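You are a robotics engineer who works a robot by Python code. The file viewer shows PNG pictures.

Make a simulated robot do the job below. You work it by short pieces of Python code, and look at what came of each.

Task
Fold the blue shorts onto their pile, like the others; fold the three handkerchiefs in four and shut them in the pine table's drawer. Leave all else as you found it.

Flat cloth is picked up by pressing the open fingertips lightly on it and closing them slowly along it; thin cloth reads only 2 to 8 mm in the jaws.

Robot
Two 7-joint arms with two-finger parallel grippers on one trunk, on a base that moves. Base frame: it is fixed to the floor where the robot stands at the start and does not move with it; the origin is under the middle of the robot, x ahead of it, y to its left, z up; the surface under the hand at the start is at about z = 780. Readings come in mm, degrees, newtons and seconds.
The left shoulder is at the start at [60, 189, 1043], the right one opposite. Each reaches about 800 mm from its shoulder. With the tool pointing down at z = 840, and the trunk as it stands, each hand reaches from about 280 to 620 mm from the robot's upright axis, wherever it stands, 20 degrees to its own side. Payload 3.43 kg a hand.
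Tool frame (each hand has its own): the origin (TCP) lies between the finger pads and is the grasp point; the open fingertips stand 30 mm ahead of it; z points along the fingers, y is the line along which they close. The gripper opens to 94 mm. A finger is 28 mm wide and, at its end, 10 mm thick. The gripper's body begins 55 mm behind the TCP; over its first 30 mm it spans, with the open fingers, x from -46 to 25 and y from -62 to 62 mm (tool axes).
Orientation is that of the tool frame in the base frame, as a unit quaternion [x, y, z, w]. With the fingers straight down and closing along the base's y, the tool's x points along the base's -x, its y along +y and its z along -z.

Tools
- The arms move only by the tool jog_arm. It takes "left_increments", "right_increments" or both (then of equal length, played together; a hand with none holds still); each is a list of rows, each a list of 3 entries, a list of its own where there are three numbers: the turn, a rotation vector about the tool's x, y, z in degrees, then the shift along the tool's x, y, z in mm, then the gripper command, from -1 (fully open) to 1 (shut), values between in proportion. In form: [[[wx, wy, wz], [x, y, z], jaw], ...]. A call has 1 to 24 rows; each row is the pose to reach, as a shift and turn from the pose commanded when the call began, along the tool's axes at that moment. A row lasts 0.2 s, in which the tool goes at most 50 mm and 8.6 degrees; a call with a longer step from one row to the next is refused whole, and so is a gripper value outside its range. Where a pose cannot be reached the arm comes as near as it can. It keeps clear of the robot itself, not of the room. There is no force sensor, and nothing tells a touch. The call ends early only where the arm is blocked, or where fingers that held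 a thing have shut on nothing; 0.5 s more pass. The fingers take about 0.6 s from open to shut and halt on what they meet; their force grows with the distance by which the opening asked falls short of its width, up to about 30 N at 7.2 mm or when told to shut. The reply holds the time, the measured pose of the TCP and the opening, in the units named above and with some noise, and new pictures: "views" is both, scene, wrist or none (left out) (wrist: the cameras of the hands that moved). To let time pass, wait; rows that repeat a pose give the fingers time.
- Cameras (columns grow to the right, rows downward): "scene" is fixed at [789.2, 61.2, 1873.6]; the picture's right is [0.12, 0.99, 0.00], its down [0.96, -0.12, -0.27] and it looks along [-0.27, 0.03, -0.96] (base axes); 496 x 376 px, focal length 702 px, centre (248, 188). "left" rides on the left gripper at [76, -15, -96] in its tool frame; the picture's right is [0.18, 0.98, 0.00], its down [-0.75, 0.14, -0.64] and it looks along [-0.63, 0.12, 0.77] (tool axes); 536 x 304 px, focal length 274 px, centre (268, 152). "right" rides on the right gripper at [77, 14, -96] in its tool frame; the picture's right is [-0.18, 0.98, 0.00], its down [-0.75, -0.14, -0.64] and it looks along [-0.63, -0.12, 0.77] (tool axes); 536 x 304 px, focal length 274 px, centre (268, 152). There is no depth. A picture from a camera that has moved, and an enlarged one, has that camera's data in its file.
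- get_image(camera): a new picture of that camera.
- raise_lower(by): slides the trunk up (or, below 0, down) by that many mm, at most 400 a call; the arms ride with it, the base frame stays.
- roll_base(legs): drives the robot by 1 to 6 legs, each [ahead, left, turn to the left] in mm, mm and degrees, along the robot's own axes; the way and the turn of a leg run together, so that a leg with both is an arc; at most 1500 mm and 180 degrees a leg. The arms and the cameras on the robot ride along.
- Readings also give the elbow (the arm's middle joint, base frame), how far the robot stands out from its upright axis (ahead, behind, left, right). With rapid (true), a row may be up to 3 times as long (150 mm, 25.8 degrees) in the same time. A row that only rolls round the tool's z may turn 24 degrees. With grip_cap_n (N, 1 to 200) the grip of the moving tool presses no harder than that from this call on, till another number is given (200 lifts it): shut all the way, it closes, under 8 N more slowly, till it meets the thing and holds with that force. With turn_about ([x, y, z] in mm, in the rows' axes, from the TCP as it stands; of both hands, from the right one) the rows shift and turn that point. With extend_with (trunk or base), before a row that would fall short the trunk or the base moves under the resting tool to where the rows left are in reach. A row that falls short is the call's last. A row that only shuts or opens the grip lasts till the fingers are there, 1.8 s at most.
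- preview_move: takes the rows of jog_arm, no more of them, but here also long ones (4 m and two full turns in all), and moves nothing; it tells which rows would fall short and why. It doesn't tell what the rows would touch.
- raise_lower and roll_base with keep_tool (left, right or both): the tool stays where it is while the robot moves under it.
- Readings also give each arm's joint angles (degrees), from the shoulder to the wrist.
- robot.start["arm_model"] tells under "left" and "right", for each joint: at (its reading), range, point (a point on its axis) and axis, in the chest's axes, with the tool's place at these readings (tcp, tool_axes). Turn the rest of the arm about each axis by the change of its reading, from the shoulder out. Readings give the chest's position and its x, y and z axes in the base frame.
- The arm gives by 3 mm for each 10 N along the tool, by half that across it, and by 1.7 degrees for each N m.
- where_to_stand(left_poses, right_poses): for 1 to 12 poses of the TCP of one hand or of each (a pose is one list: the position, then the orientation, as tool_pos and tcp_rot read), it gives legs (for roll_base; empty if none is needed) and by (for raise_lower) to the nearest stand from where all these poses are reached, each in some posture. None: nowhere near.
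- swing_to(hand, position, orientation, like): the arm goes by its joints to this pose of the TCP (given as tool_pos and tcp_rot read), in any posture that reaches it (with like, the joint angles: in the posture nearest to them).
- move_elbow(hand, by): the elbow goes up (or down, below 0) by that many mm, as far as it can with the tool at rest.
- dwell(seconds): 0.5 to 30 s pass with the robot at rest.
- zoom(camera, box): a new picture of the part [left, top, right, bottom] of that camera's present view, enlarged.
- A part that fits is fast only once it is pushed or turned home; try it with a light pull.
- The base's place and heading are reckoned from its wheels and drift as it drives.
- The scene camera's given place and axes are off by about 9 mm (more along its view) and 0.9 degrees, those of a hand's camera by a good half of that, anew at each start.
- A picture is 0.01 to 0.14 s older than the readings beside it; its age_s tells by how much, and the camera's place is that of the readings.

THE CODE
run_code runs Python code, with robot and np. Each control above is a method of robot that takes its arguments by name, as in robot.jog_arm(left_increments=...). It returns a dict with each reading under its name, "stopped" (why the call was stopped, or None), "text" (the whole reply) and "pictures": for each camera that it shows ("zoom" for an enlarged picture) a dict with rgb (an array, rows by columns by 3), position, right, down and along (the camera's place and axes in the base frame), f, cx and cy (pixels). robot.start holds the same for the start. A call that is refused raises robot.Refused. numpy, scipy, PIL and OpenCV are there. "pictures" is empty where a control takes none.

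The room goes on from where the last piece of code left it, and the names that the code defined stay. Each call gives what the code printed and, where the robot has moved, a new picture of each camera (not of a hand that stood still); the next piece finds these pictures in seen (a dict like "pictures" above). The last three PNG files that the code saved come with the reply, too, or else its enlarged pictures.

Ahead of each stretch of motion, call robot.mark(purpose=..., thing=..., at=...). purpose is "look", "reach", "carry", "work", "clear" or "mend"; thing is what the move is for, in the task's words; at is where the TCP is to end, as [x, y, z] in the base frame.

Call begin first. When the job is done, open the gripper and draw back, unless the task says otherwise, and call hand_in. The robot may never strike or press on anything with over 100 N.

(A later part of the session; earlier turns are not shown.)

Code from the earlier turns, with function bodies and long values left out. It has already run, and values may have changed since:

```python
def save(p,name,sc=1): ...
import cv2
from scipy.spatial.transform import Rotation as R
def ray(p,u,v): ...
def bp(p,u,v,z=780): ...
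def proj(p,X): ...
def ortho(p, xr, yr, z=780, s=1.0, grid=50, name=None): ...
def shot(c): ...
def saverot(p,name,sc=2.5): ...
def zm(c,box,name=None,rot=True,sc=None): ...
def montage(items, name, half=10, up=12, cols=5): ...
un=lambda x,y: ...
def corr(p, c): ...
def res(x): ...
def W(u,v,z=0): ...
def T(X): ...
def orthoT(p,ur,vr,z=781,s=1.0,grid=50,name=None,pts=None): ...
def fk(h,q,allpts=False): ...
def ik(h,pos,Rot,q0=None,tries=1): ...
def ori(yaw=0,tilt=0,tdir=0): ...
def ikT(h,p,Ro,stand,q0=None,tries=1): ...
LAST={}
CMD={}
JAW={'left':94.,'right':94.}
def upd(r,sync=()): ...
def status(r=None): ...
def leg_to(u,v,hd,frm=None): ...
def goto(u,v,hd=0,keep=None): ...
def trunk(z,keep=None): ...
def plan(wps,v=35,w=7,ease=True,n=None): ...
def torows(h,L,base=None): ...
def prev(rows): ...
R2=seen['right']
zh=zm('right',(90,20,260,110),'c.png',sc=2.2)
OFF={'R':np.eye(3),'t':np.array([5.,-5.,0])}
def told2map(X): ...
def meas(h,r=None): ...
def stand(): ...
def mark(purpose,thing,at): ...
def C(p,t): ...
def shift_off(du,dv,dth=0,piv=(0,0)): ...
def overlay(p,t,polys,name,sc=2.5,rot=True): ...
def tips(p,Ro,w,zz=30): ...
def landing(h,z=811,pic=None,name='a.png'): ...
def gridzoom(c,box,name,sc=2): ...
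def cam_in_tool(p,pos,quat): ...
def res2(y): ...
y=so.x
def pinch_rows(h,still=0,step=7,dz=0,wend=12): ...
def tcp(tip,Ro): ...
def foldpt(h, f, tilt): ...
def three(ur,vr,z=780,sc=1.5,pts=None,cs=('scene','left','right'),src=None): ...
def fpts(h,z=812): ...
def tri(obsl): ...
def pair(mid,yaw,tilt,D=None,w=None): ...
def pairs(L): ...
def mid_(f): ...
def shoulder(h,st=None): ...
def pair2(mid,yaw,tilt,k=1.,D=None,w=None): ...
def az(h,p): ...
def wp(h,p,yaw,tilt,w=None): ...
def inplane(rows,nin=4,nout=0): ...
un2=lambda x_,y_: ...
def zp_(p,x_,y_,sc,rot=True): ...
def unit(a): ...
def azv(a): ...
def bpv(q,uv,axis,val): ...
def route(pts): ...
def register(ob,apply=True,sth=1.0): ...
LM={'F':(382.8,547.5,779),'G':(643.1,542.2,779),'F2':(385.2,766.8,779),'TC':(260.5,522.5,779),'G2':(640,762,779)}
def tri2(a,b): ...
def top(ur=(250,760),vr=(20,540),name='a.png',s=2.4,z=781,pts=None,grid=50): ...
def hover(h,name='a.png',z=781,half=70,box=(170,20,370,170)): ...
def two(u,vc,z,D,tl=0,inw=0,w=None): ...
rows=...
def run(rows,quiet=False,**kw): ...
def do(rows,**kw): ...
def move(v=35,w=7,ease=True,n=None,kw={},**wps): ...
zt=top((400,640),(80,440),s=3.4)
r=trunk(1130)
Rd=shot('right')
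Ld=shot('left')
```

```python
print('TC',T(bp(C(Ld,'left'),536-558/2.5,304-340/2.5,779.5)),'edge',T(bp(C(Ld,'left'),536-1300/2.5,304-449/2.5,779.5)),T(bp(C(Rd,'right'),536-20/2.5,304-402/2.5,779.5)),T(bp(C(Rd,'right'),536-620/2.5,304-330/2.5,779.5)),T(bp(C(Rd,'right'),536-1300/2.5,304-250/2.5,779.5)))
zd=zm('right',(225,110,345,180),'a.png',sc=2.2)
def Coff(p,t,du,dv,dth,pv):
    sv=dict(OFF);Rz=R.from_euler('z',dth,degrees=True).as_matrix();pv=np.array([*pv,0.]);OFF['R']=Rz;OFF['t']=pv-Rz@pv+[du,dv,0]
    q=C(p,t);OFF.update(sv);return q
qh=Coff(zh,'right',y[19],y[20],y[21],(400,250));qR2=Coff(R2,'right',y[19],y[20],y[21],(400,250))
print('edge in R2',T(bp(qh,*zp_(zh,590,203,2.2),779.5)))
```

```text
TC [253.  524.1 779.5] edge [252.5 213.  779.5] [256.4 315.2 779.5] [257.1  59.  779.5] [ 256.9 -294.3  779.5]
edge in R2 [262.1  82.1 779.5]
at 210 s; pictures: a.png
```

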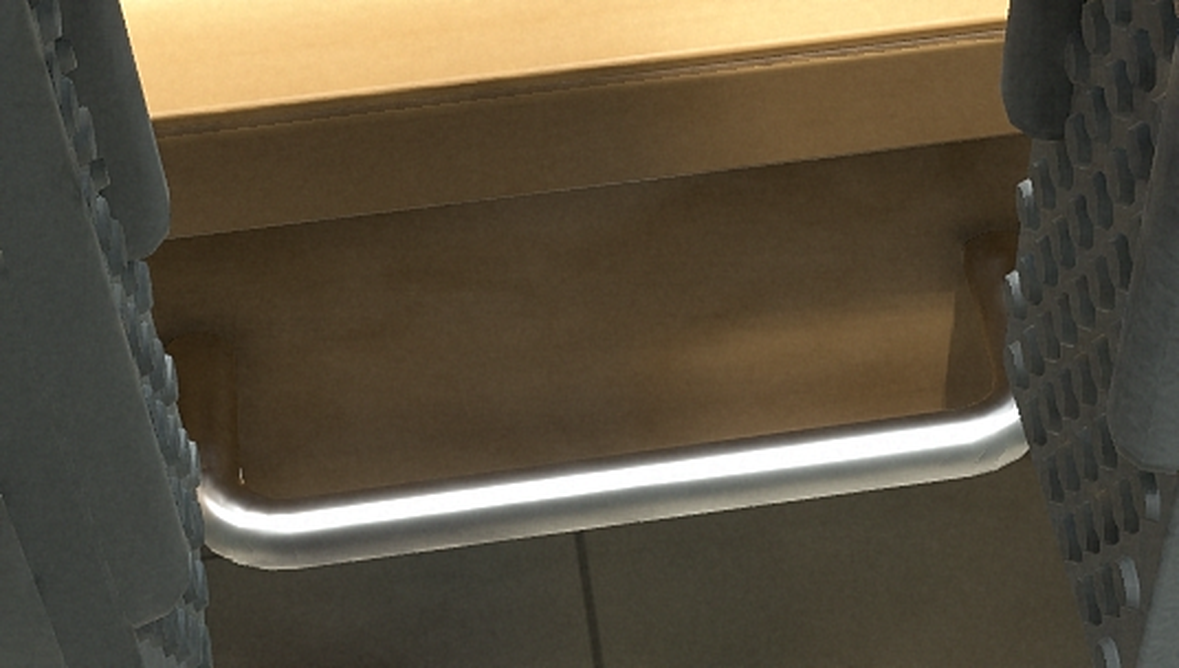

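```python
shift_off(5,0);qd=C(zd,'right')
print('bar L',tri([(qh,zp_(zh,375,440,2.2)),(qd,zp_(zd,275,534,2.2))]))
print('bar R',tri([(qh,zp_(zh,850,348,2.2)),(qd,zp_(zd,965,441,2.2))]))
print('front lower left',tri([(qR2,(536-393/2.5,304-683/2.5)),(C(Rd,'right'),(536-122/2.5,304-503/2.5))]))
print('top underside',bpv(qd,zp_(zd,600,187,2.2),0,261),'post foot',bpv(qd,zp_(zd,200,355,2.2),0,280))
for u_ in(275,285):print(bpv(C(Rd,'right'),(536-122/2.5,304-503/2.5),0,u_),bpv(C(Rd,'right'),(536-1065/2.5,304-381/2.5),0,u_))
status()
```

```text
bar L (array([255.6, 106.5, 696.6]), [array([-2.2,  4.1]), array([ 3.7, -5.4])])
bar R (array([253.1,   6.1, 701.7]), [array([-1.1,  1.7]), array([ 1.6, -2.4])])
front lower left (array([288.3, 357.5, 653. ]), [array([-0.6,  0.9]), array([ 0.8, -0.8])])
top underside [261.   55.2 759.4] post foot [280.  112.8 711.2]
[275.  340.  674.2] [ 275.  -224.4  669.1]
[285.  351.6 659.6] [ 285.  -237.2  654.2]
t 210.2 stand [-324.8  270.9   -0.3 1130.9]
left [131.1 440.1 910.4] err [-0.  0.  0.] rot err 0.0 w 79.9 q [-2.7 28.6 26.9 93.9 -0.4 30.4  3.8]
right [123.5  64.9 912.4] err [0. 0. 0.] rot err 0.0 w 48.8 q [  2.3  36.8   9.6 106.3   0.1  27.4  -3.4]
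at 210 s; pictures: none, as the robot has not moved
```

```python
oH=ori(90,70,0);bar=np.array([253,58,701.]);zH=oH[:,2]
rows=inplane(plan({'right':[((125,62,830),ori(45,25,0),45),((150,58,755),ori(85,62,0),42),(bar-zH*60,oH,42)]},v=[30,26,16],w=7),nin=2,nout=4)
mark('reach','drawer',bar-zH*60);do(rows)
zd=zm('right',(170,10,390,200),'a.png',sc=2.2)
pp=[bar+[0,a,0] for a in(-45,45)];overlay(zd,'right',[(pp,(255,0,0))],'b.png',sc=2.2)
```

```text
21 rows: every row is in reach
t 214.7 stand [-324.8  270.9   -0.3 1132.1]
left [131.2 439.9 910.1] err [ 0.1 -0.2 -0.3] rot err 0.1 w 79.9 q [-2.7 27.9 28.6 92.8 -0.4 30.5  3.8]
right [196.   58.  720.5] err [-0.7 -0.  -1. ] rot err 0.3 w 42.9 q [  5.   80.3  33.4  77.5  -5.3 -81.3 -90.9]
at 215 s; pictures: scene, right, a.png, b.png
```

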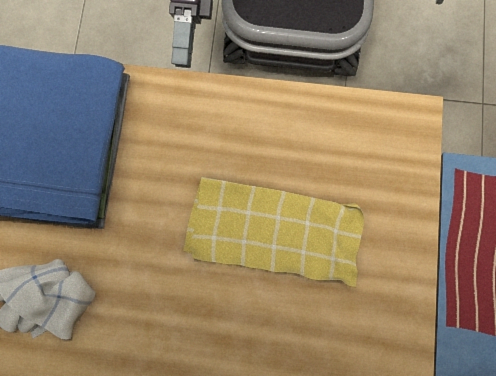

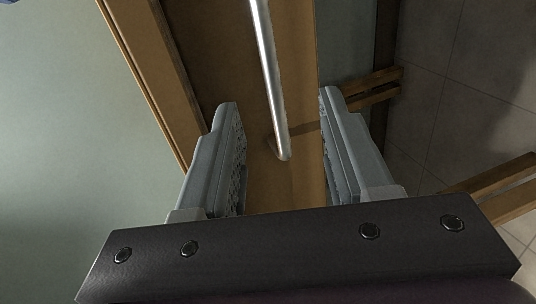

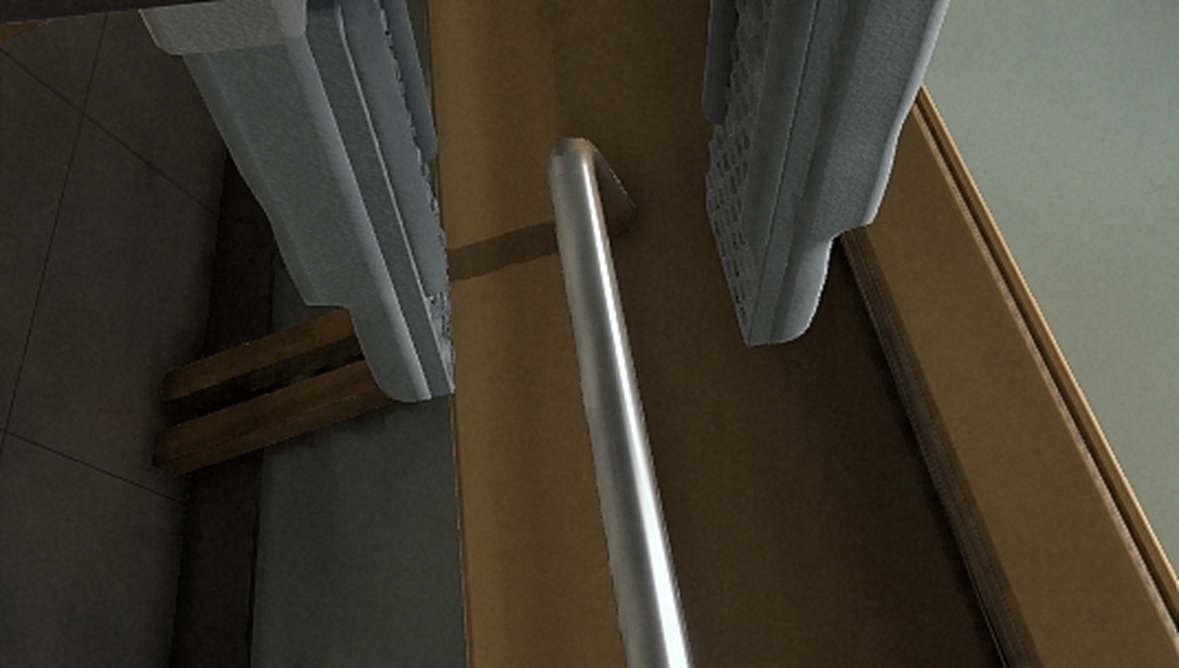

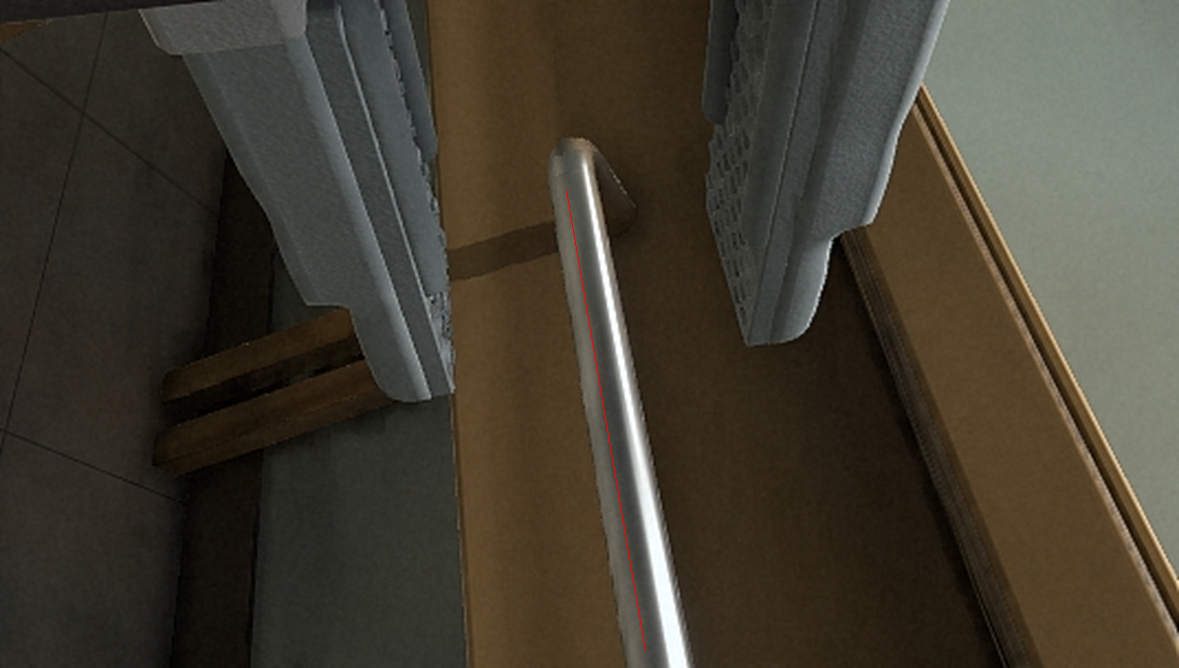

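```python
bar=np.array([253,58,702.5]);gH=bar-zH*15
mark('reach','drawer',gH)
r=move(v=14,right=[(gH,oH,34)])
r=run({'right':[(gH,oH,14),(gH,oH,0),(gH,oH,0)]})
mark('work','drawer',gH-[110,0,0])
r=move(v=[8,18],right=[(gH-[15,0,0],),(gH-[110,0,0],)])
```

```text
5 rows: every row is in reach
t 216.0 stand [-324.8  270.9   -0.3 1132.1]
left [131.3 440.  910. ] err [ 0.2 -0.1 -0.4] rot err 0.1 w 79.9 q [-2.7 27.9 28.6 92.8 -0.4 30.5  3.8]
right [238.7  57.4 706.7] err [-0.2 -0.6 -0.9] rot err 0.2 w 33.7 q [  4.4  85.5  28.   69.1  -4.9 -72.8 -90. ]
t 217.3 stand [-324.8  270.9   -0.3 1132.1]
left [131.2 440.2 910. ] err [ 0.2  0.1 -0.4] rot err 0.0 w 79.9 q [-2.7 27.9 28.6 92.8 -0.4 30.5  3.8]
right [239.6  58.1 707.9] err [0.7 0.1 0.3] rot err 0.1 w 9.6 q [  4.2  85.4  28.   69.1  -4.5 -72.8 -90.4]
9 rows: every row is in reach
t 219.5 stand [-324.8  270.9   -0.3 1130.1]
left [131.3 440.2 910. ] err [ 0.3  0.2 -0.4] rot err 0.0 w 79.9 q [-2.7 27.6 28.5 92.9 -0.4 30.8  3.8]
right [131.6  58.4 707.2] err [ 2.7  0.4 -0.4] rot err 0.3 w 9.6 q [  6.7  82.9  37.3  82.5  -6.7 -93.  -92.7]
at 220 s; pictures: scene, right
```

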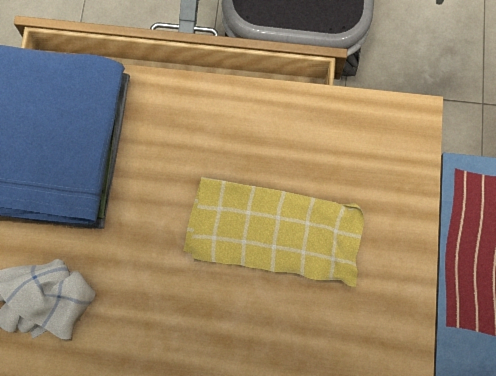

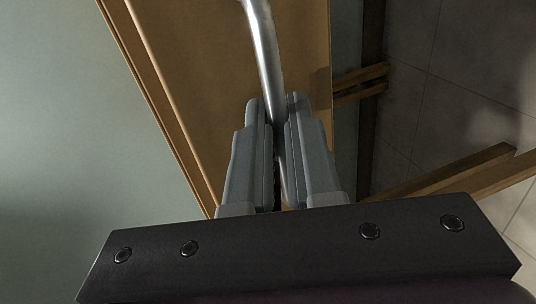

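```python
mark('work','drawer',gH-[272,0,0])
st=stand();r=goto(st[0]-165,st[1],st[2])
```

```text
t 221.3 stand [-488.4  273.1   -0.3 1130.2]
left [-32.1 441.7 910.3] err [0. 0. 0.] rot err 0.0 w 79.9 q [-2.7 27.8 28.5 92.7 -0.4 30.9  3.8]
right [-34.9  59.4 707.6] err [0. 0. 0.] rot err 0.0 w 9.6 q [  6.8  82.9  37.6  82.8  -6.8 -93.3 -92.9]
at 221 s; pictures: scene, right, left
```

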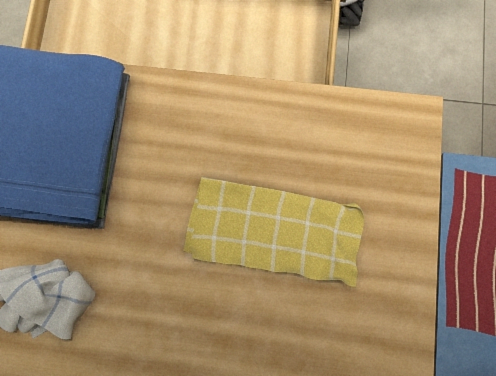

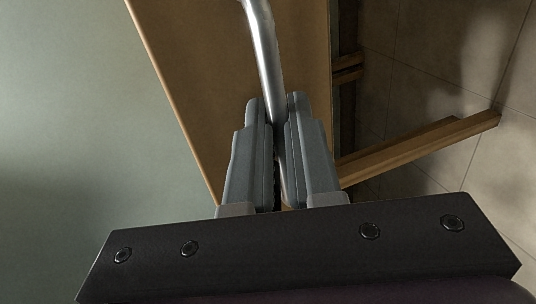

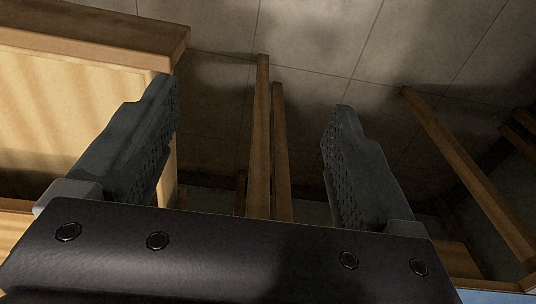

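```python
p,Ro=CMD['right'];JAW['right']=10
mark('clear','drawer',p+[-20,80,220])
rows=plan({'right':[(p,Ro,36),(p-Ro[:,2]*42,Ro,40),(p+[-40,10,100],ori(60,35,0),60),(p+[20,110,215],ori(0),84)]},v=[10,16,28,32],w=7)
rows=inplane(rows,nin=8)
do(rows)
mark('reach','yellow handkerchief',(521,266,832))
r=goto(-25,270,0)
Rq=shot('right');Lq=shot('left')
```

```text
22 rows: every row is in reach
t 226.3 stand [-488.2  273.1   -0.3 1130.2]
left [-31.5 442.  909.9] err [ 0.6  0.3 -0.4] rot err 0.0 w 79.9 q [-2.7 27.7 28.5 92.9 -0.4 30.8  3.8]
right [-14.5 169.8 921.8] err [ 0.4  0.4 -0.8] rot err 0.3 w 84.7 q [-11.9  41.9   3.6 101.1   0.4  33.3  11.3]
t 229.1 stand [  -6.6  267.     0.1 1130.1]
left [449.1 437.4 909.7] err [0. 0. 0.] rot err 0.0 w 79.9 q [-2.7 27.3 28.6 93.2 -0.4 30.6  3.9]
right [466.7 165.  922.1] err [0. 0. 0.] rot err 0.0 w 84.7 q [-11.9  41.5   3.6 101.6   0.3  33.2  11.3]
at 229 s; pictures: scene, right, left
```

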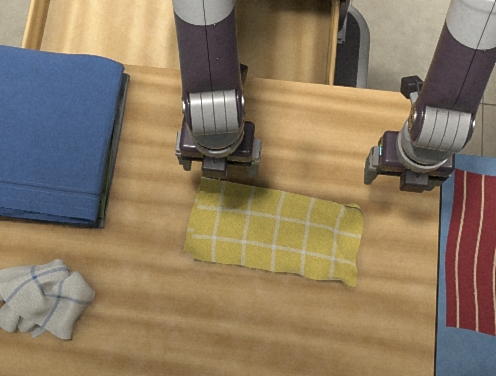

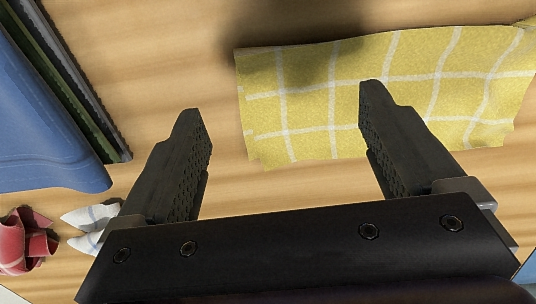

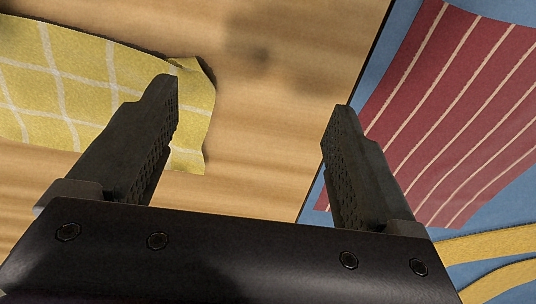

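```python
def feat(I):
    a=np.asarray(I).astype('float32')+8;return np.dstack([np.log(a[...,1]/a[...,0]),np.log(a[...,2]/a[...,1])*.6]),a.max(-1)
def hmask(p,h):
    # valid pixels: not gripper (dark / below body line)
    a=np.asarray(p['rgb']).astype(int);m=((a.max(-1)>95)&(a.max(-1)-a.min(-1)>12)).astype('uint8')*255
    k=p['f']/274.3;vv=(np.arange(a.shape[0])-p['cy'])/k+152;m[vv>192]=0
    m=cv2.erode(m,np.ones((3,3),'uint8'));q=dict(p);q['rgb']=np.dstack([m]*3);return q
def autoreg(ps,ph,h,ur,vr,z=782,rng=20):
    A,_=feat(orthoT(C(ps,'scene'),(ur[0]-rng,ur[1]+rng),(vr[0]-rng,vr[1]+rng),z=z,s=1,grid=0))
    B,_=feat(orthoT(C(ph,h),ur,vr,z=z,s=1,grid=0));M=np.asarray(orthoT(C(hmask(ph,h),h),ur,vr,z=z,s=1,grid=0))[...,0]>200
    hp=lambda X,m:(X-cv2.GaussianBlur(X*m[...,None],(0,0),8)/(cv2.GaussianBlur(m,(0,0),8)[...,None]+1e-3))*m[...,None]
    A=hp(cv2.GaussianBlur(A,(0,0),1),np.ones(A.shape[:2],'float32'));B=hp(cv2.GaussianBlur(B,(0,0),1),M.astype('float32'))
    c=cv2.matchTemplate(A,B,cv2.TM_CCORR);i,j=np.unravel_index(c.argmax(),c.shape)
    return np.array([rng-i,rng-j],float),float(c.max()/np.sqrt((B**2).sum()*((A[i:i+B.shape[0],j:j+B.shape[1]]*M[...,None])**2).sum()))
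dR=autoreg(zt,Rq,'right',(440,610),(120,400));dL=autoreg(zt,Lq,'left',(440,610),(200,410));print(dR,dL)
shift_off(*dR[0])
g=np.array([521,266,0.]);oM=ori(-2)
mark('reach','yellow handkerchief',g+[0,0,832])
r=move(v=[30,18],right=[(g+[-8,-25,868],oM,72),(g+[0,0,832],oM,70)],left=[((410,490,930),),((390,510,940),)])
zz=hover('right',half=85,box=(120,10,420,190))
```

```text
(array([-10.,   3.]), 0.7705511450767517) (array([-6., -3.]), 0.7224015593528748)
8 rows: every row is in reach
t 231.9 stand [ -20.5  271.1   -0.1 1130.1]
left [388.9 509.8 940.5] err [-1.1 -0.2  0.5] rot err 0.2 w 79.9 q [  8.3  16.7  30.3 103.6  -0.2  29.2  -7.4]
right [520.9 265.1 832.2] err [-0.1 -0.9  0.2] rot err 0.3 w 69.9 q [-21.1  67.8  -0.3  71.5   0.   40.8  23. ]
at 232 s; pictures: scene, right, left, a.png
```

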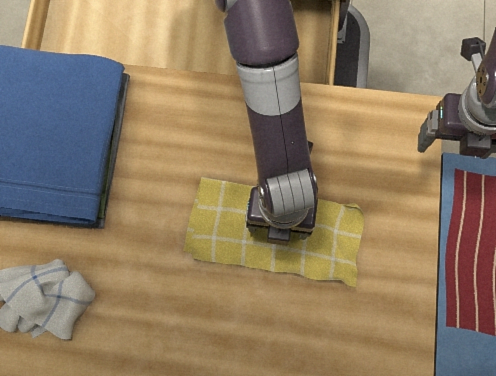

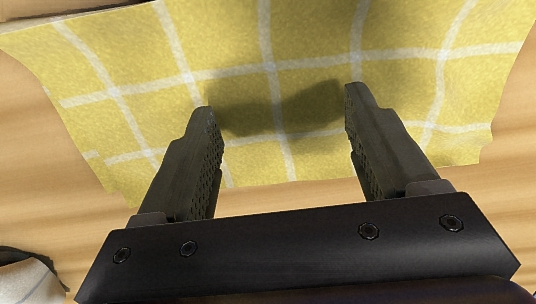

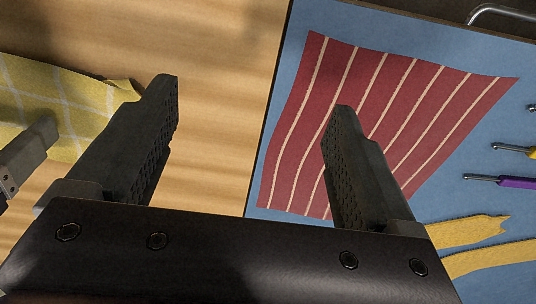

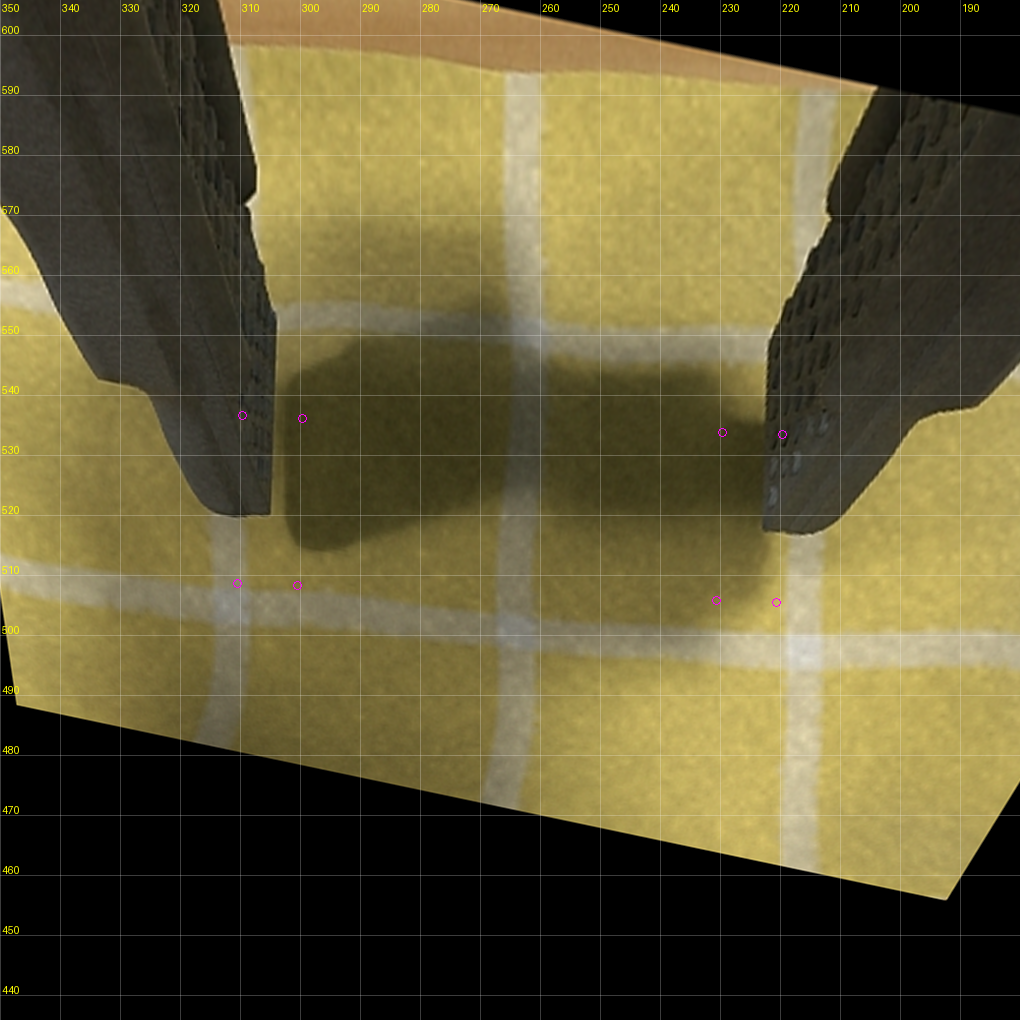

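```python
g=np.array([522,263,0.])
r=move(v=[12,6],right=[(g+[0,0,818],),(g+[0,0,808.8],)])
r=run({'right':pinch_rows('right',0,step=8,dz=.4)})
za=zm('scene',(180,160,380,310),'a.png',sc=2)
mark('work','yellow handkerchief',g+[-15,0,945])
r=move(v=[14,22],right=[(g+[0,0,850],),(g+[-15,0,945],)])
zb=zm('scene',(200,140,360,260),'b.png',sc=2);zc=zm('left',(0,20,180,200),'c.png',sc=2.2)
```

```text
5 rows: every row is in reach
t 232.9 stand [ -20.5  271.1   -0.1 1130.2]
left [388.8 509.4 940.6] err [-1.2 -0.6  0.6] rot err 0.2 w 79.9 q [  8.3  16.7  30.3 103.6  -0.2  29.2  -7.3]
right [521.7 262.5 810.8] err [-0.3 -0.5  2. ] rot err 0.4 w 69.9 q [-20.8  70.7   0.1  69.4  -0.1  39.4  22.7]
t 241.9 stand [ -20.5  271.1   -0.1 1130.2]
left [388.8 509.5 940.5] err [-1.2 -0.5  0.5] rot err 0.2 w 79.9 q [  8.3  16.7  30.3 103.6  -0.2  29.2  -7.3]
right [522.2 262.6 810.7] err [ 0.2 -0.4  1.5] rot err 0.3 w 3.0 q [-20.8  70.8   0.1  69.2  -0.1  39.6  22.7]
9 rows: every row is in reach
t 244.1 stand [ -20.5  271.1   -0.1 1130.1]
left [389.  509.4 940.5] err [-1.  -0.6  0.5] rot err 0.2 w 79.9 q [  8.3  16.7  30.3 103.5  -0.2  29.3  -7.3]
right [506.6 262.9 945.6] err [-0.4 -0.1  0.6] rot err 0.3 w 3.0 q [-21.5  51.8  -1.2  80.3  -0.2  48.8  23.4]
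at 245 s; pictures: scene, right, a.png, b.png, c.png
```

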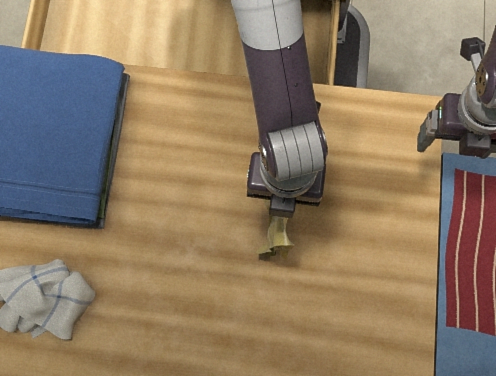

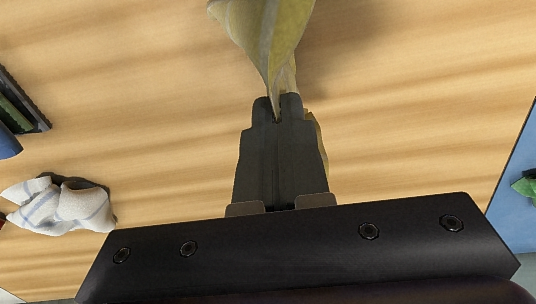

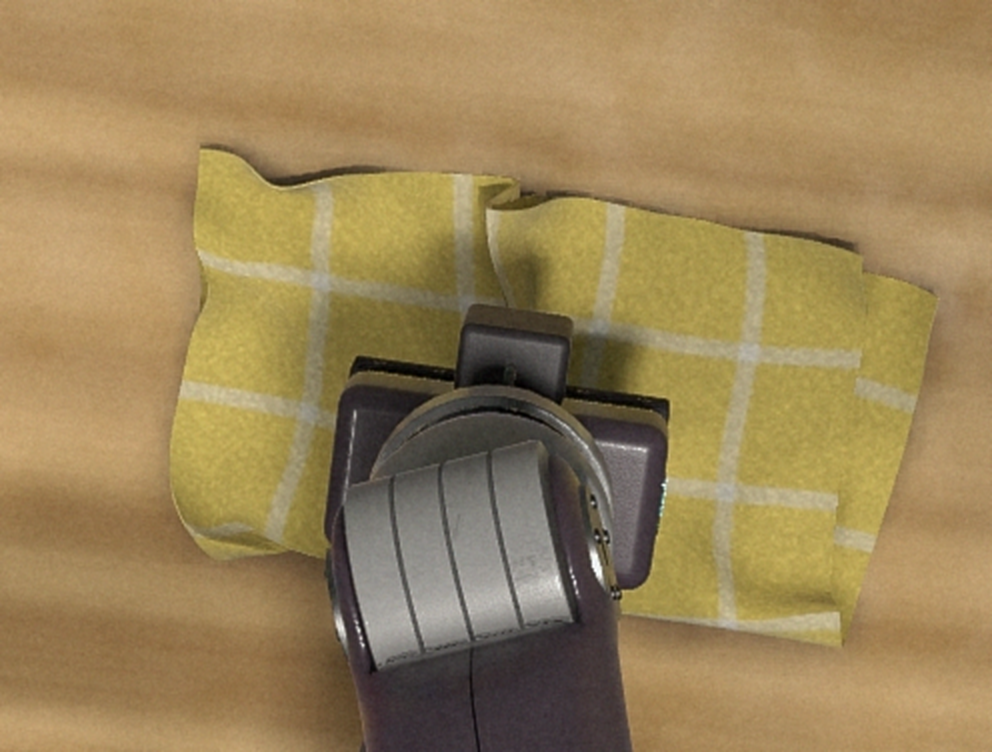

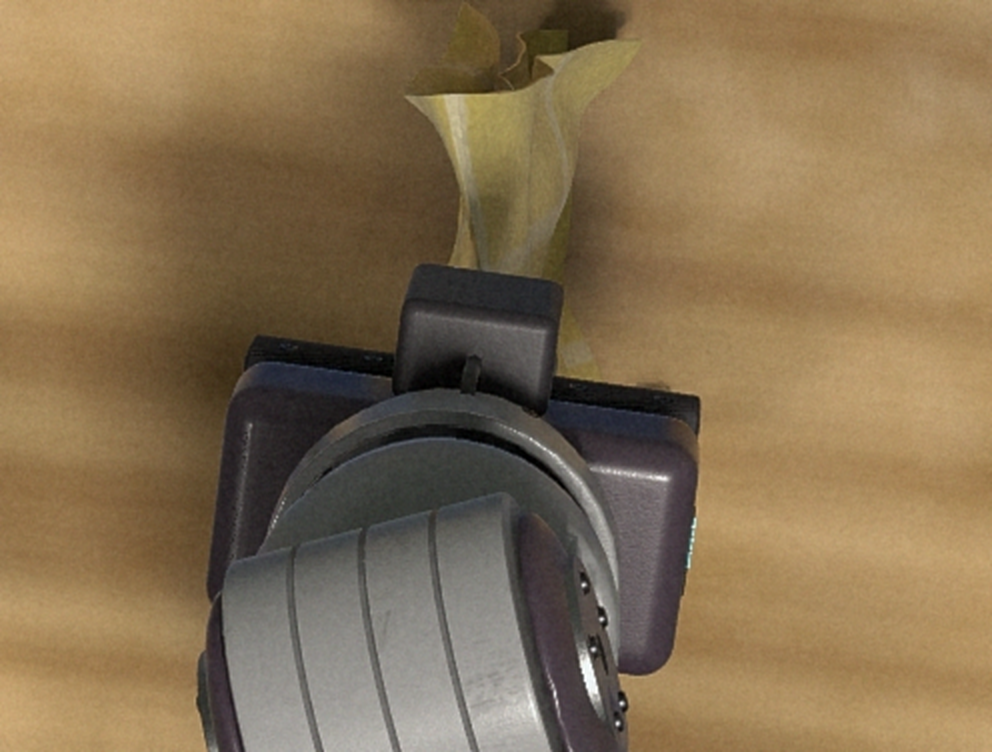

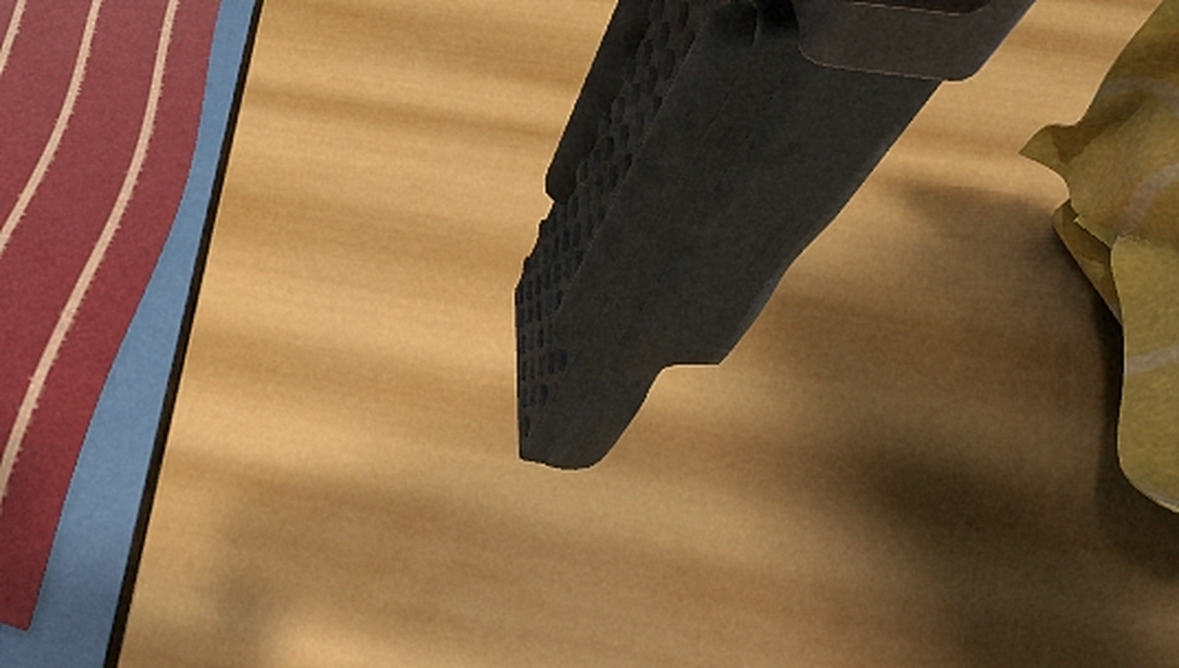

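```python
mark('look','yellow handkerchief',(490,470,880))
r=move(left=[((490,470,885),ori(-90,20,-90),80)])
zc=zm('left',(170,50,350,200),'a.png',sc=2.4)
```

```text
15 rows: every row is in reach
t 248.5 stand [ -20.5  271.1   -0.1 1130.2]
left [489.  469.  885.6] err [-1.  -1.   0.6] rot err 0.4 w 79.9 q [  10.3   38.    33.1   71.6   28.8   44.3 -122.1]
right [506.7 262.5 945.5] err [-0.3 -0.5  0.5] rot err 0.3 w 3.0 q [-21.5  51.7  -1.2  80.4  -0.2  48.8  23.4]
at 248 s; pictures: scene, left, a.png
```

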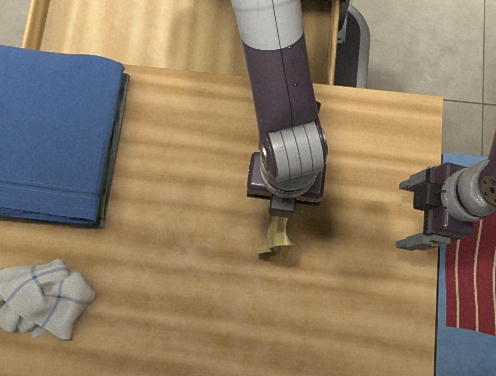

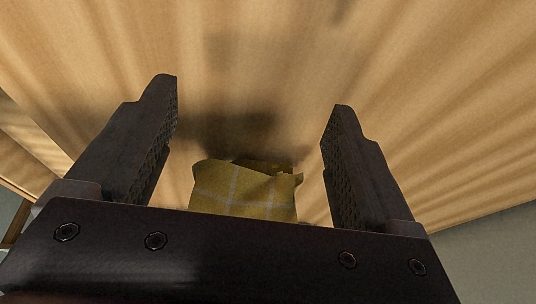

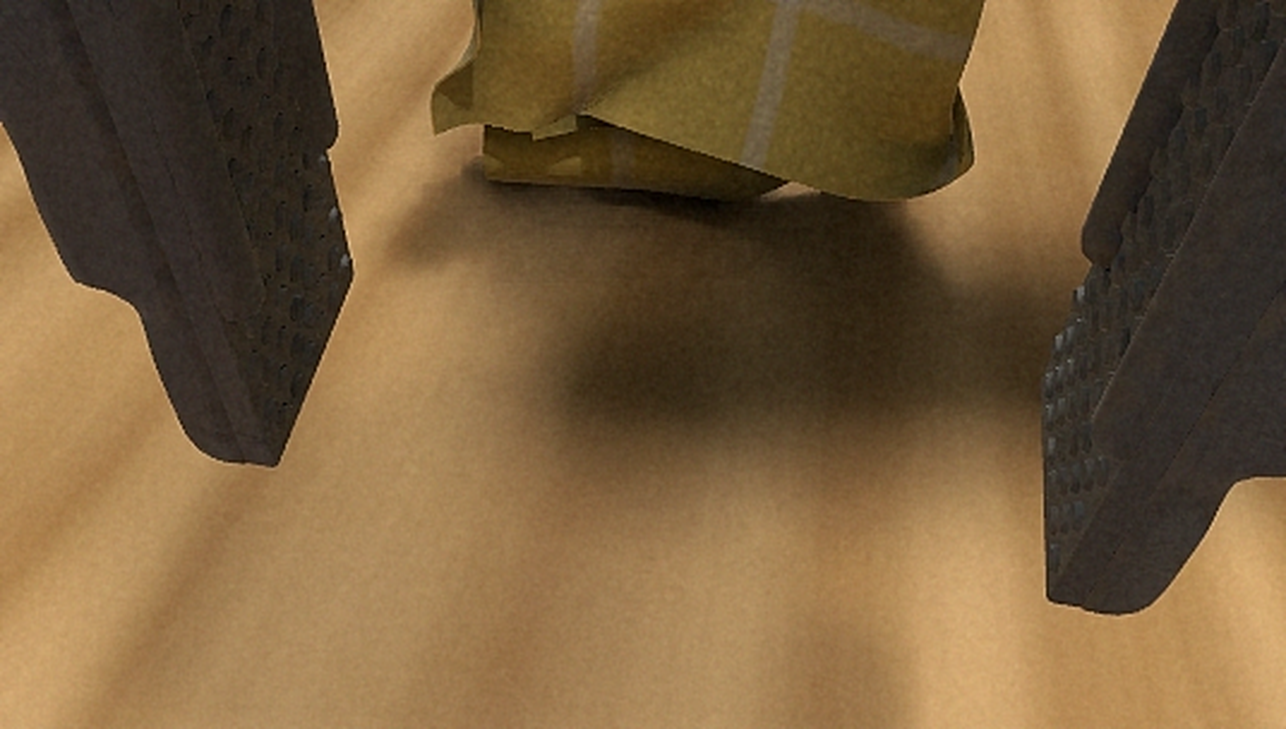

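```python
mark('carry','yellow handkerchief',(160,290,975))
r=move(left=[((400,520,960),ori(-60,0),80)],right=[((450,275,980),ori(0))])
r=goto(-280,271,0)
Lq=shot('left');Rq=shot('right');Sq=shot('scene');saverot(Lq,'a.png');saverot(Rq,'b.png');gridzoom('scene',(230,0,390,120),'c.png')
```

```text
7 rows: every row is in reach
t 250.4 stand [ -20.5  271.1   -0.1 1130.1]
left [398.8 519.2 960.3] err [-1.2 -0.8  0.3] rot err 0.2 w 79.9 q [  9.7  12.9  34.3  97.7   0.2  34.9 -69.8]
right [449.7 274.8 980.2] err [-0.3 -0.2  0.2] rot err 0.3 w 3.0 q [-25.6  39.8   1.2  93.   -0.3  46.1  25.6]
t 252.7 stand [-278.9  273.8    0.1 1130.1]
left [138.3 521.1 960.6] err [0. 0. 0.] rot err 0.0 w 79.9 q [  9.8  12.9  34.3  97.7   0.2  34.9 -69.9]
right [189.3 276.4 981.1] err [0. 0. 0.] rot err 0.0 w 3.0 q [-25.6  39.8   1.2  93.1  -0.3  46.   25.6]
at 254 s; pictures: scene, right, left, a.png, b.png, c.png
```

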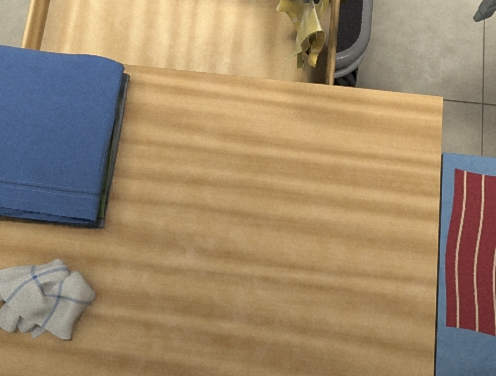

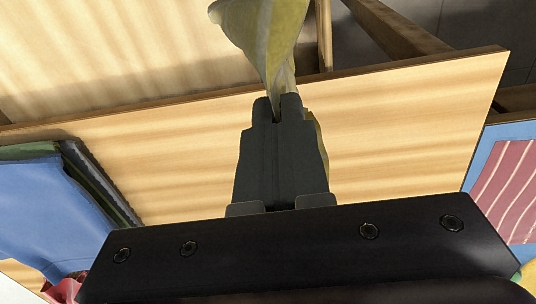

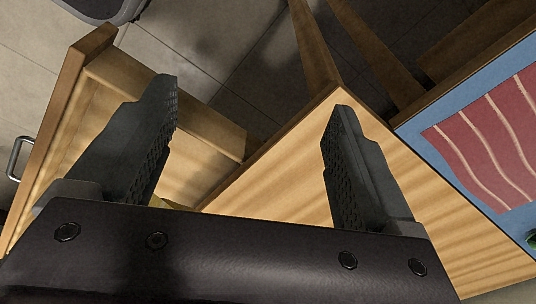

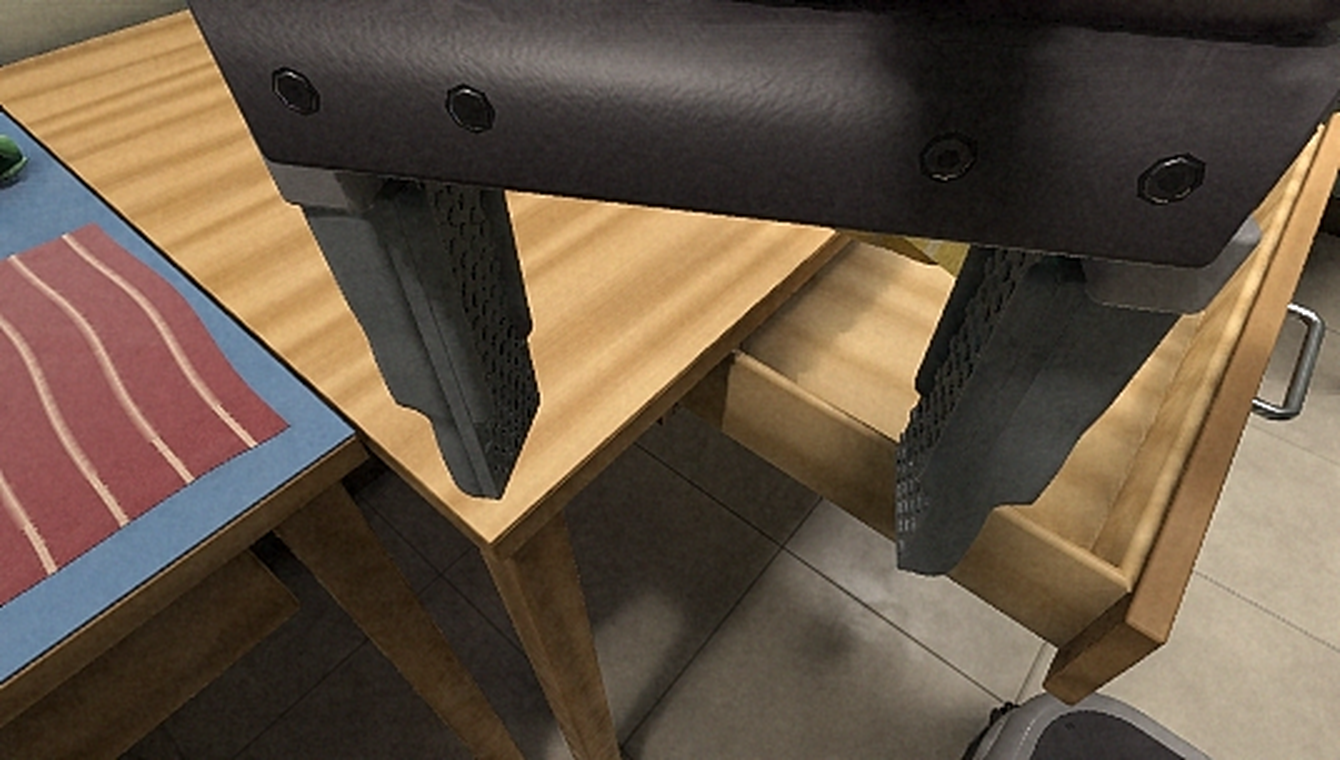

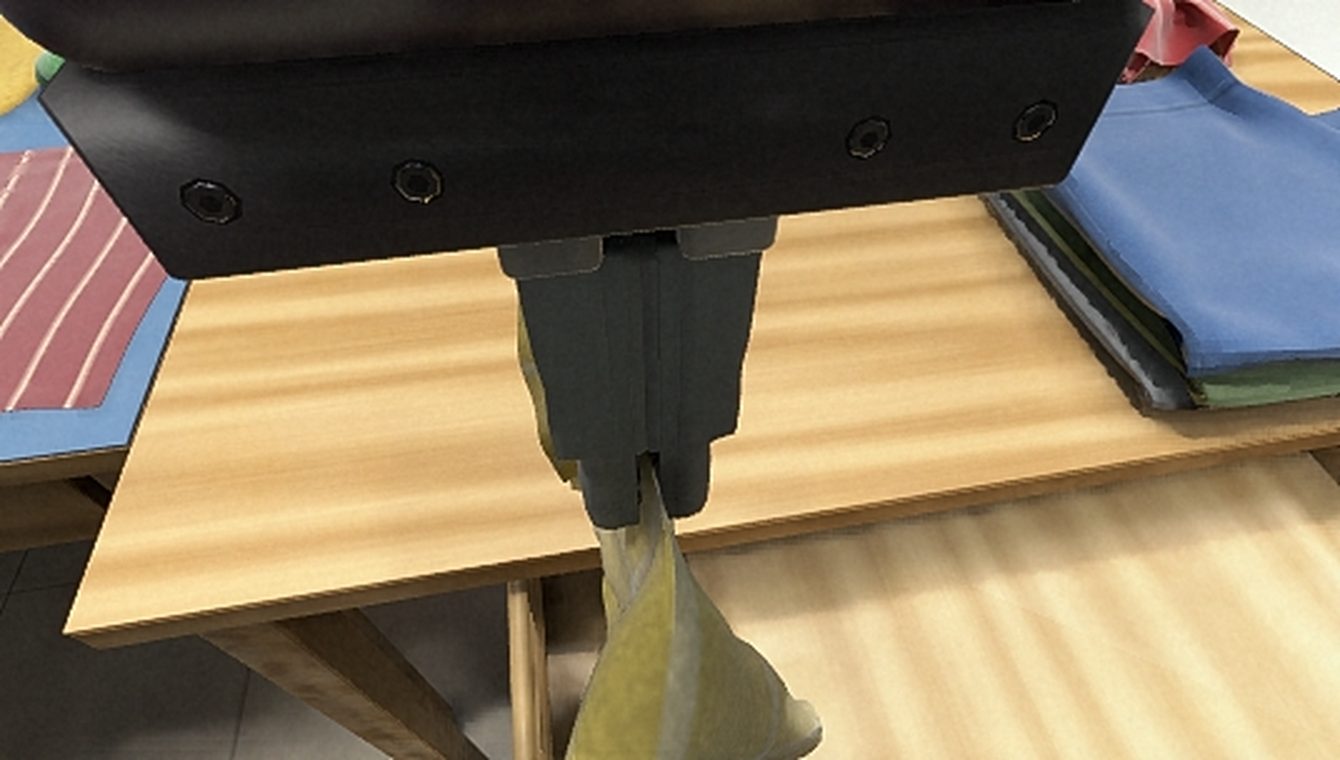

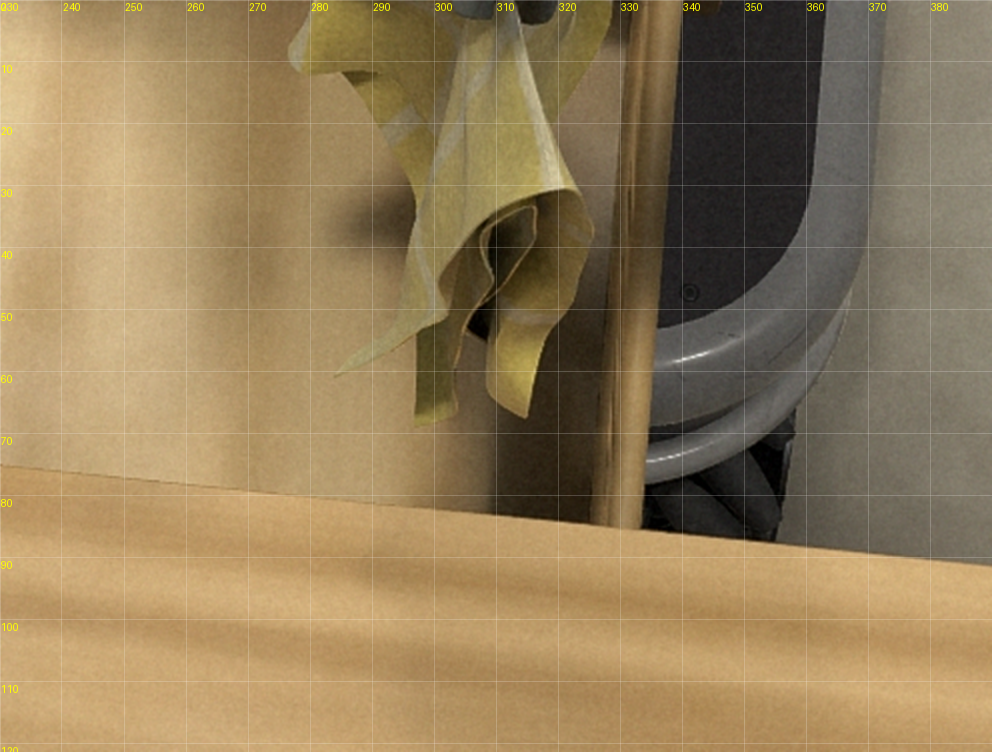

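```python
register([(Lq,'left',un(493,541),LM['TC']),(Lq,'left',un(289,427),LM['F']),(Rq,'right',un(63,631),LM['TC']),(Rq,'right',un(100,407),LM['F'])])
ql=C(Lq,'left');qs=C(Sq,'scene');qr=C(Rq,'right')
for z in(660,670,740,750):print(z,'left wall scene: inner floor',T(bp(qs,325.5,80,z)),'outer top',T(bp(qs,333.5,80,z)),'right wall floor',T(bp(qs,42,40,z)),T(bp(qs,31,40,z)))
for v in(345,350):print('wall top',bpv(ql,un(900,462),1,v),'bottom',bpv(ql,un(850,512),1,v))
print('front top corner',[T(bp(ql,*un(1163,643),z)) for z in(750,755)],'inner front top',T(bp(ql,*un(1160,470),745)))
for z in(660,665,670,675):print('floor/front',T(bp(ql,*un(1092,543),z)),T(bp(ql,*un(1195,338),z)))
```

```text
shift [ 7.  -2.5  0. ] resid [-6.6  0.5 -2.3  1.6  2.3 -1.3  6.6 -0.8]
660 left wall scene: inner floor [197.2 329.8 660. ] outer top [195.4 344.9 660. ] right wall floor [ 177.7 -216.7  660. ] [ 180.2 -237.6  660. ]
670 left wall scene: inner floor [201.7 329.  670. ] outer top [200. 344. 670.] right wall floor [ 182.5 -213.1  670. ] [ 184.9 -233.7  670. ]
740 left wall scene: inner floor [233.7 323.6 740. ] outer top [232.1 337.6 740. ] right wall floor [ 215.5 -187.3  740. ] [ 217.8 -206.8  740. ]
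750 left wall scene: inner floor [238.3 322.8 750. ] outer top [236.6 336.7 750. ] right wall floor [ 220.3 -183.6  750. ] [ 222.5 -202.9  750. ]
wall top [141.6 345.  751.4] bottom [156.3 345.  683.1]
wall top [140.8 350.  757.7] bottom [155.1 350.  690.9]
front top corner [array([  6.5, 354.6, 750. ]), array([  8. , 358.4, 755. ])] inner front top [ 33.4 252.3 745. ]
floor/front [ 31.5 248.8 660. ] [ 31.    5.5 660. ]
floor/front [ 32.4 253.  665. ] [ 31.9  12.9 665. ]
floor/front [ 33.3 257.3 670. ] [ 32.8  20.2 670. ]
floor/front [ 34.2 261.5 675. ] [ 33.6  27.5 675. ]
at 254 s; pictures: none, as the robot has not moved
```

```python
def tipw(p,yaw,tilt,tdir,w=None): Ro=ori(yaw,tilt,tdir);return (tcp(p,Ro),Ro,w)
Lw=[tipw((168,268,875),0,22,90),tipw((158,265,805),0,38,90),tipw((158,228,758),0,42,90),tipw((158,192,724),0,44,90),tipw((158,170,708),0,45,90)]
mark('carry','yellow handkerchief',Lw[-1][0])
r=move(v=[26,22,14,14,10],w=6,right=Lw)
za=zm('scene',(190,0,350,120),'a.png',sc=2);zr=zm('right',(170,10,450,200),'b.png',sc=2.2)
```

```text
20 rows: every row is in reach
t 258.7 stand [-271.7  271.     0.1 1129.9]
left [146.3 517.9 960.3] err [ 0.9 -0.6 -0.3] rot err 0.1 w 79.9 q [  9.8  12.9  34.2  97.7   0.2  35.  -69.9]
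right [157.8 149.5 728.4] err [-0.2  0.7 -0.8] rot err 0.3 w 3.0 q [ 11.6  66.7  31.7  72.4  70.   47.7 -77.8]
at 259 s; pictures: scene, right, a.png, b.png
```

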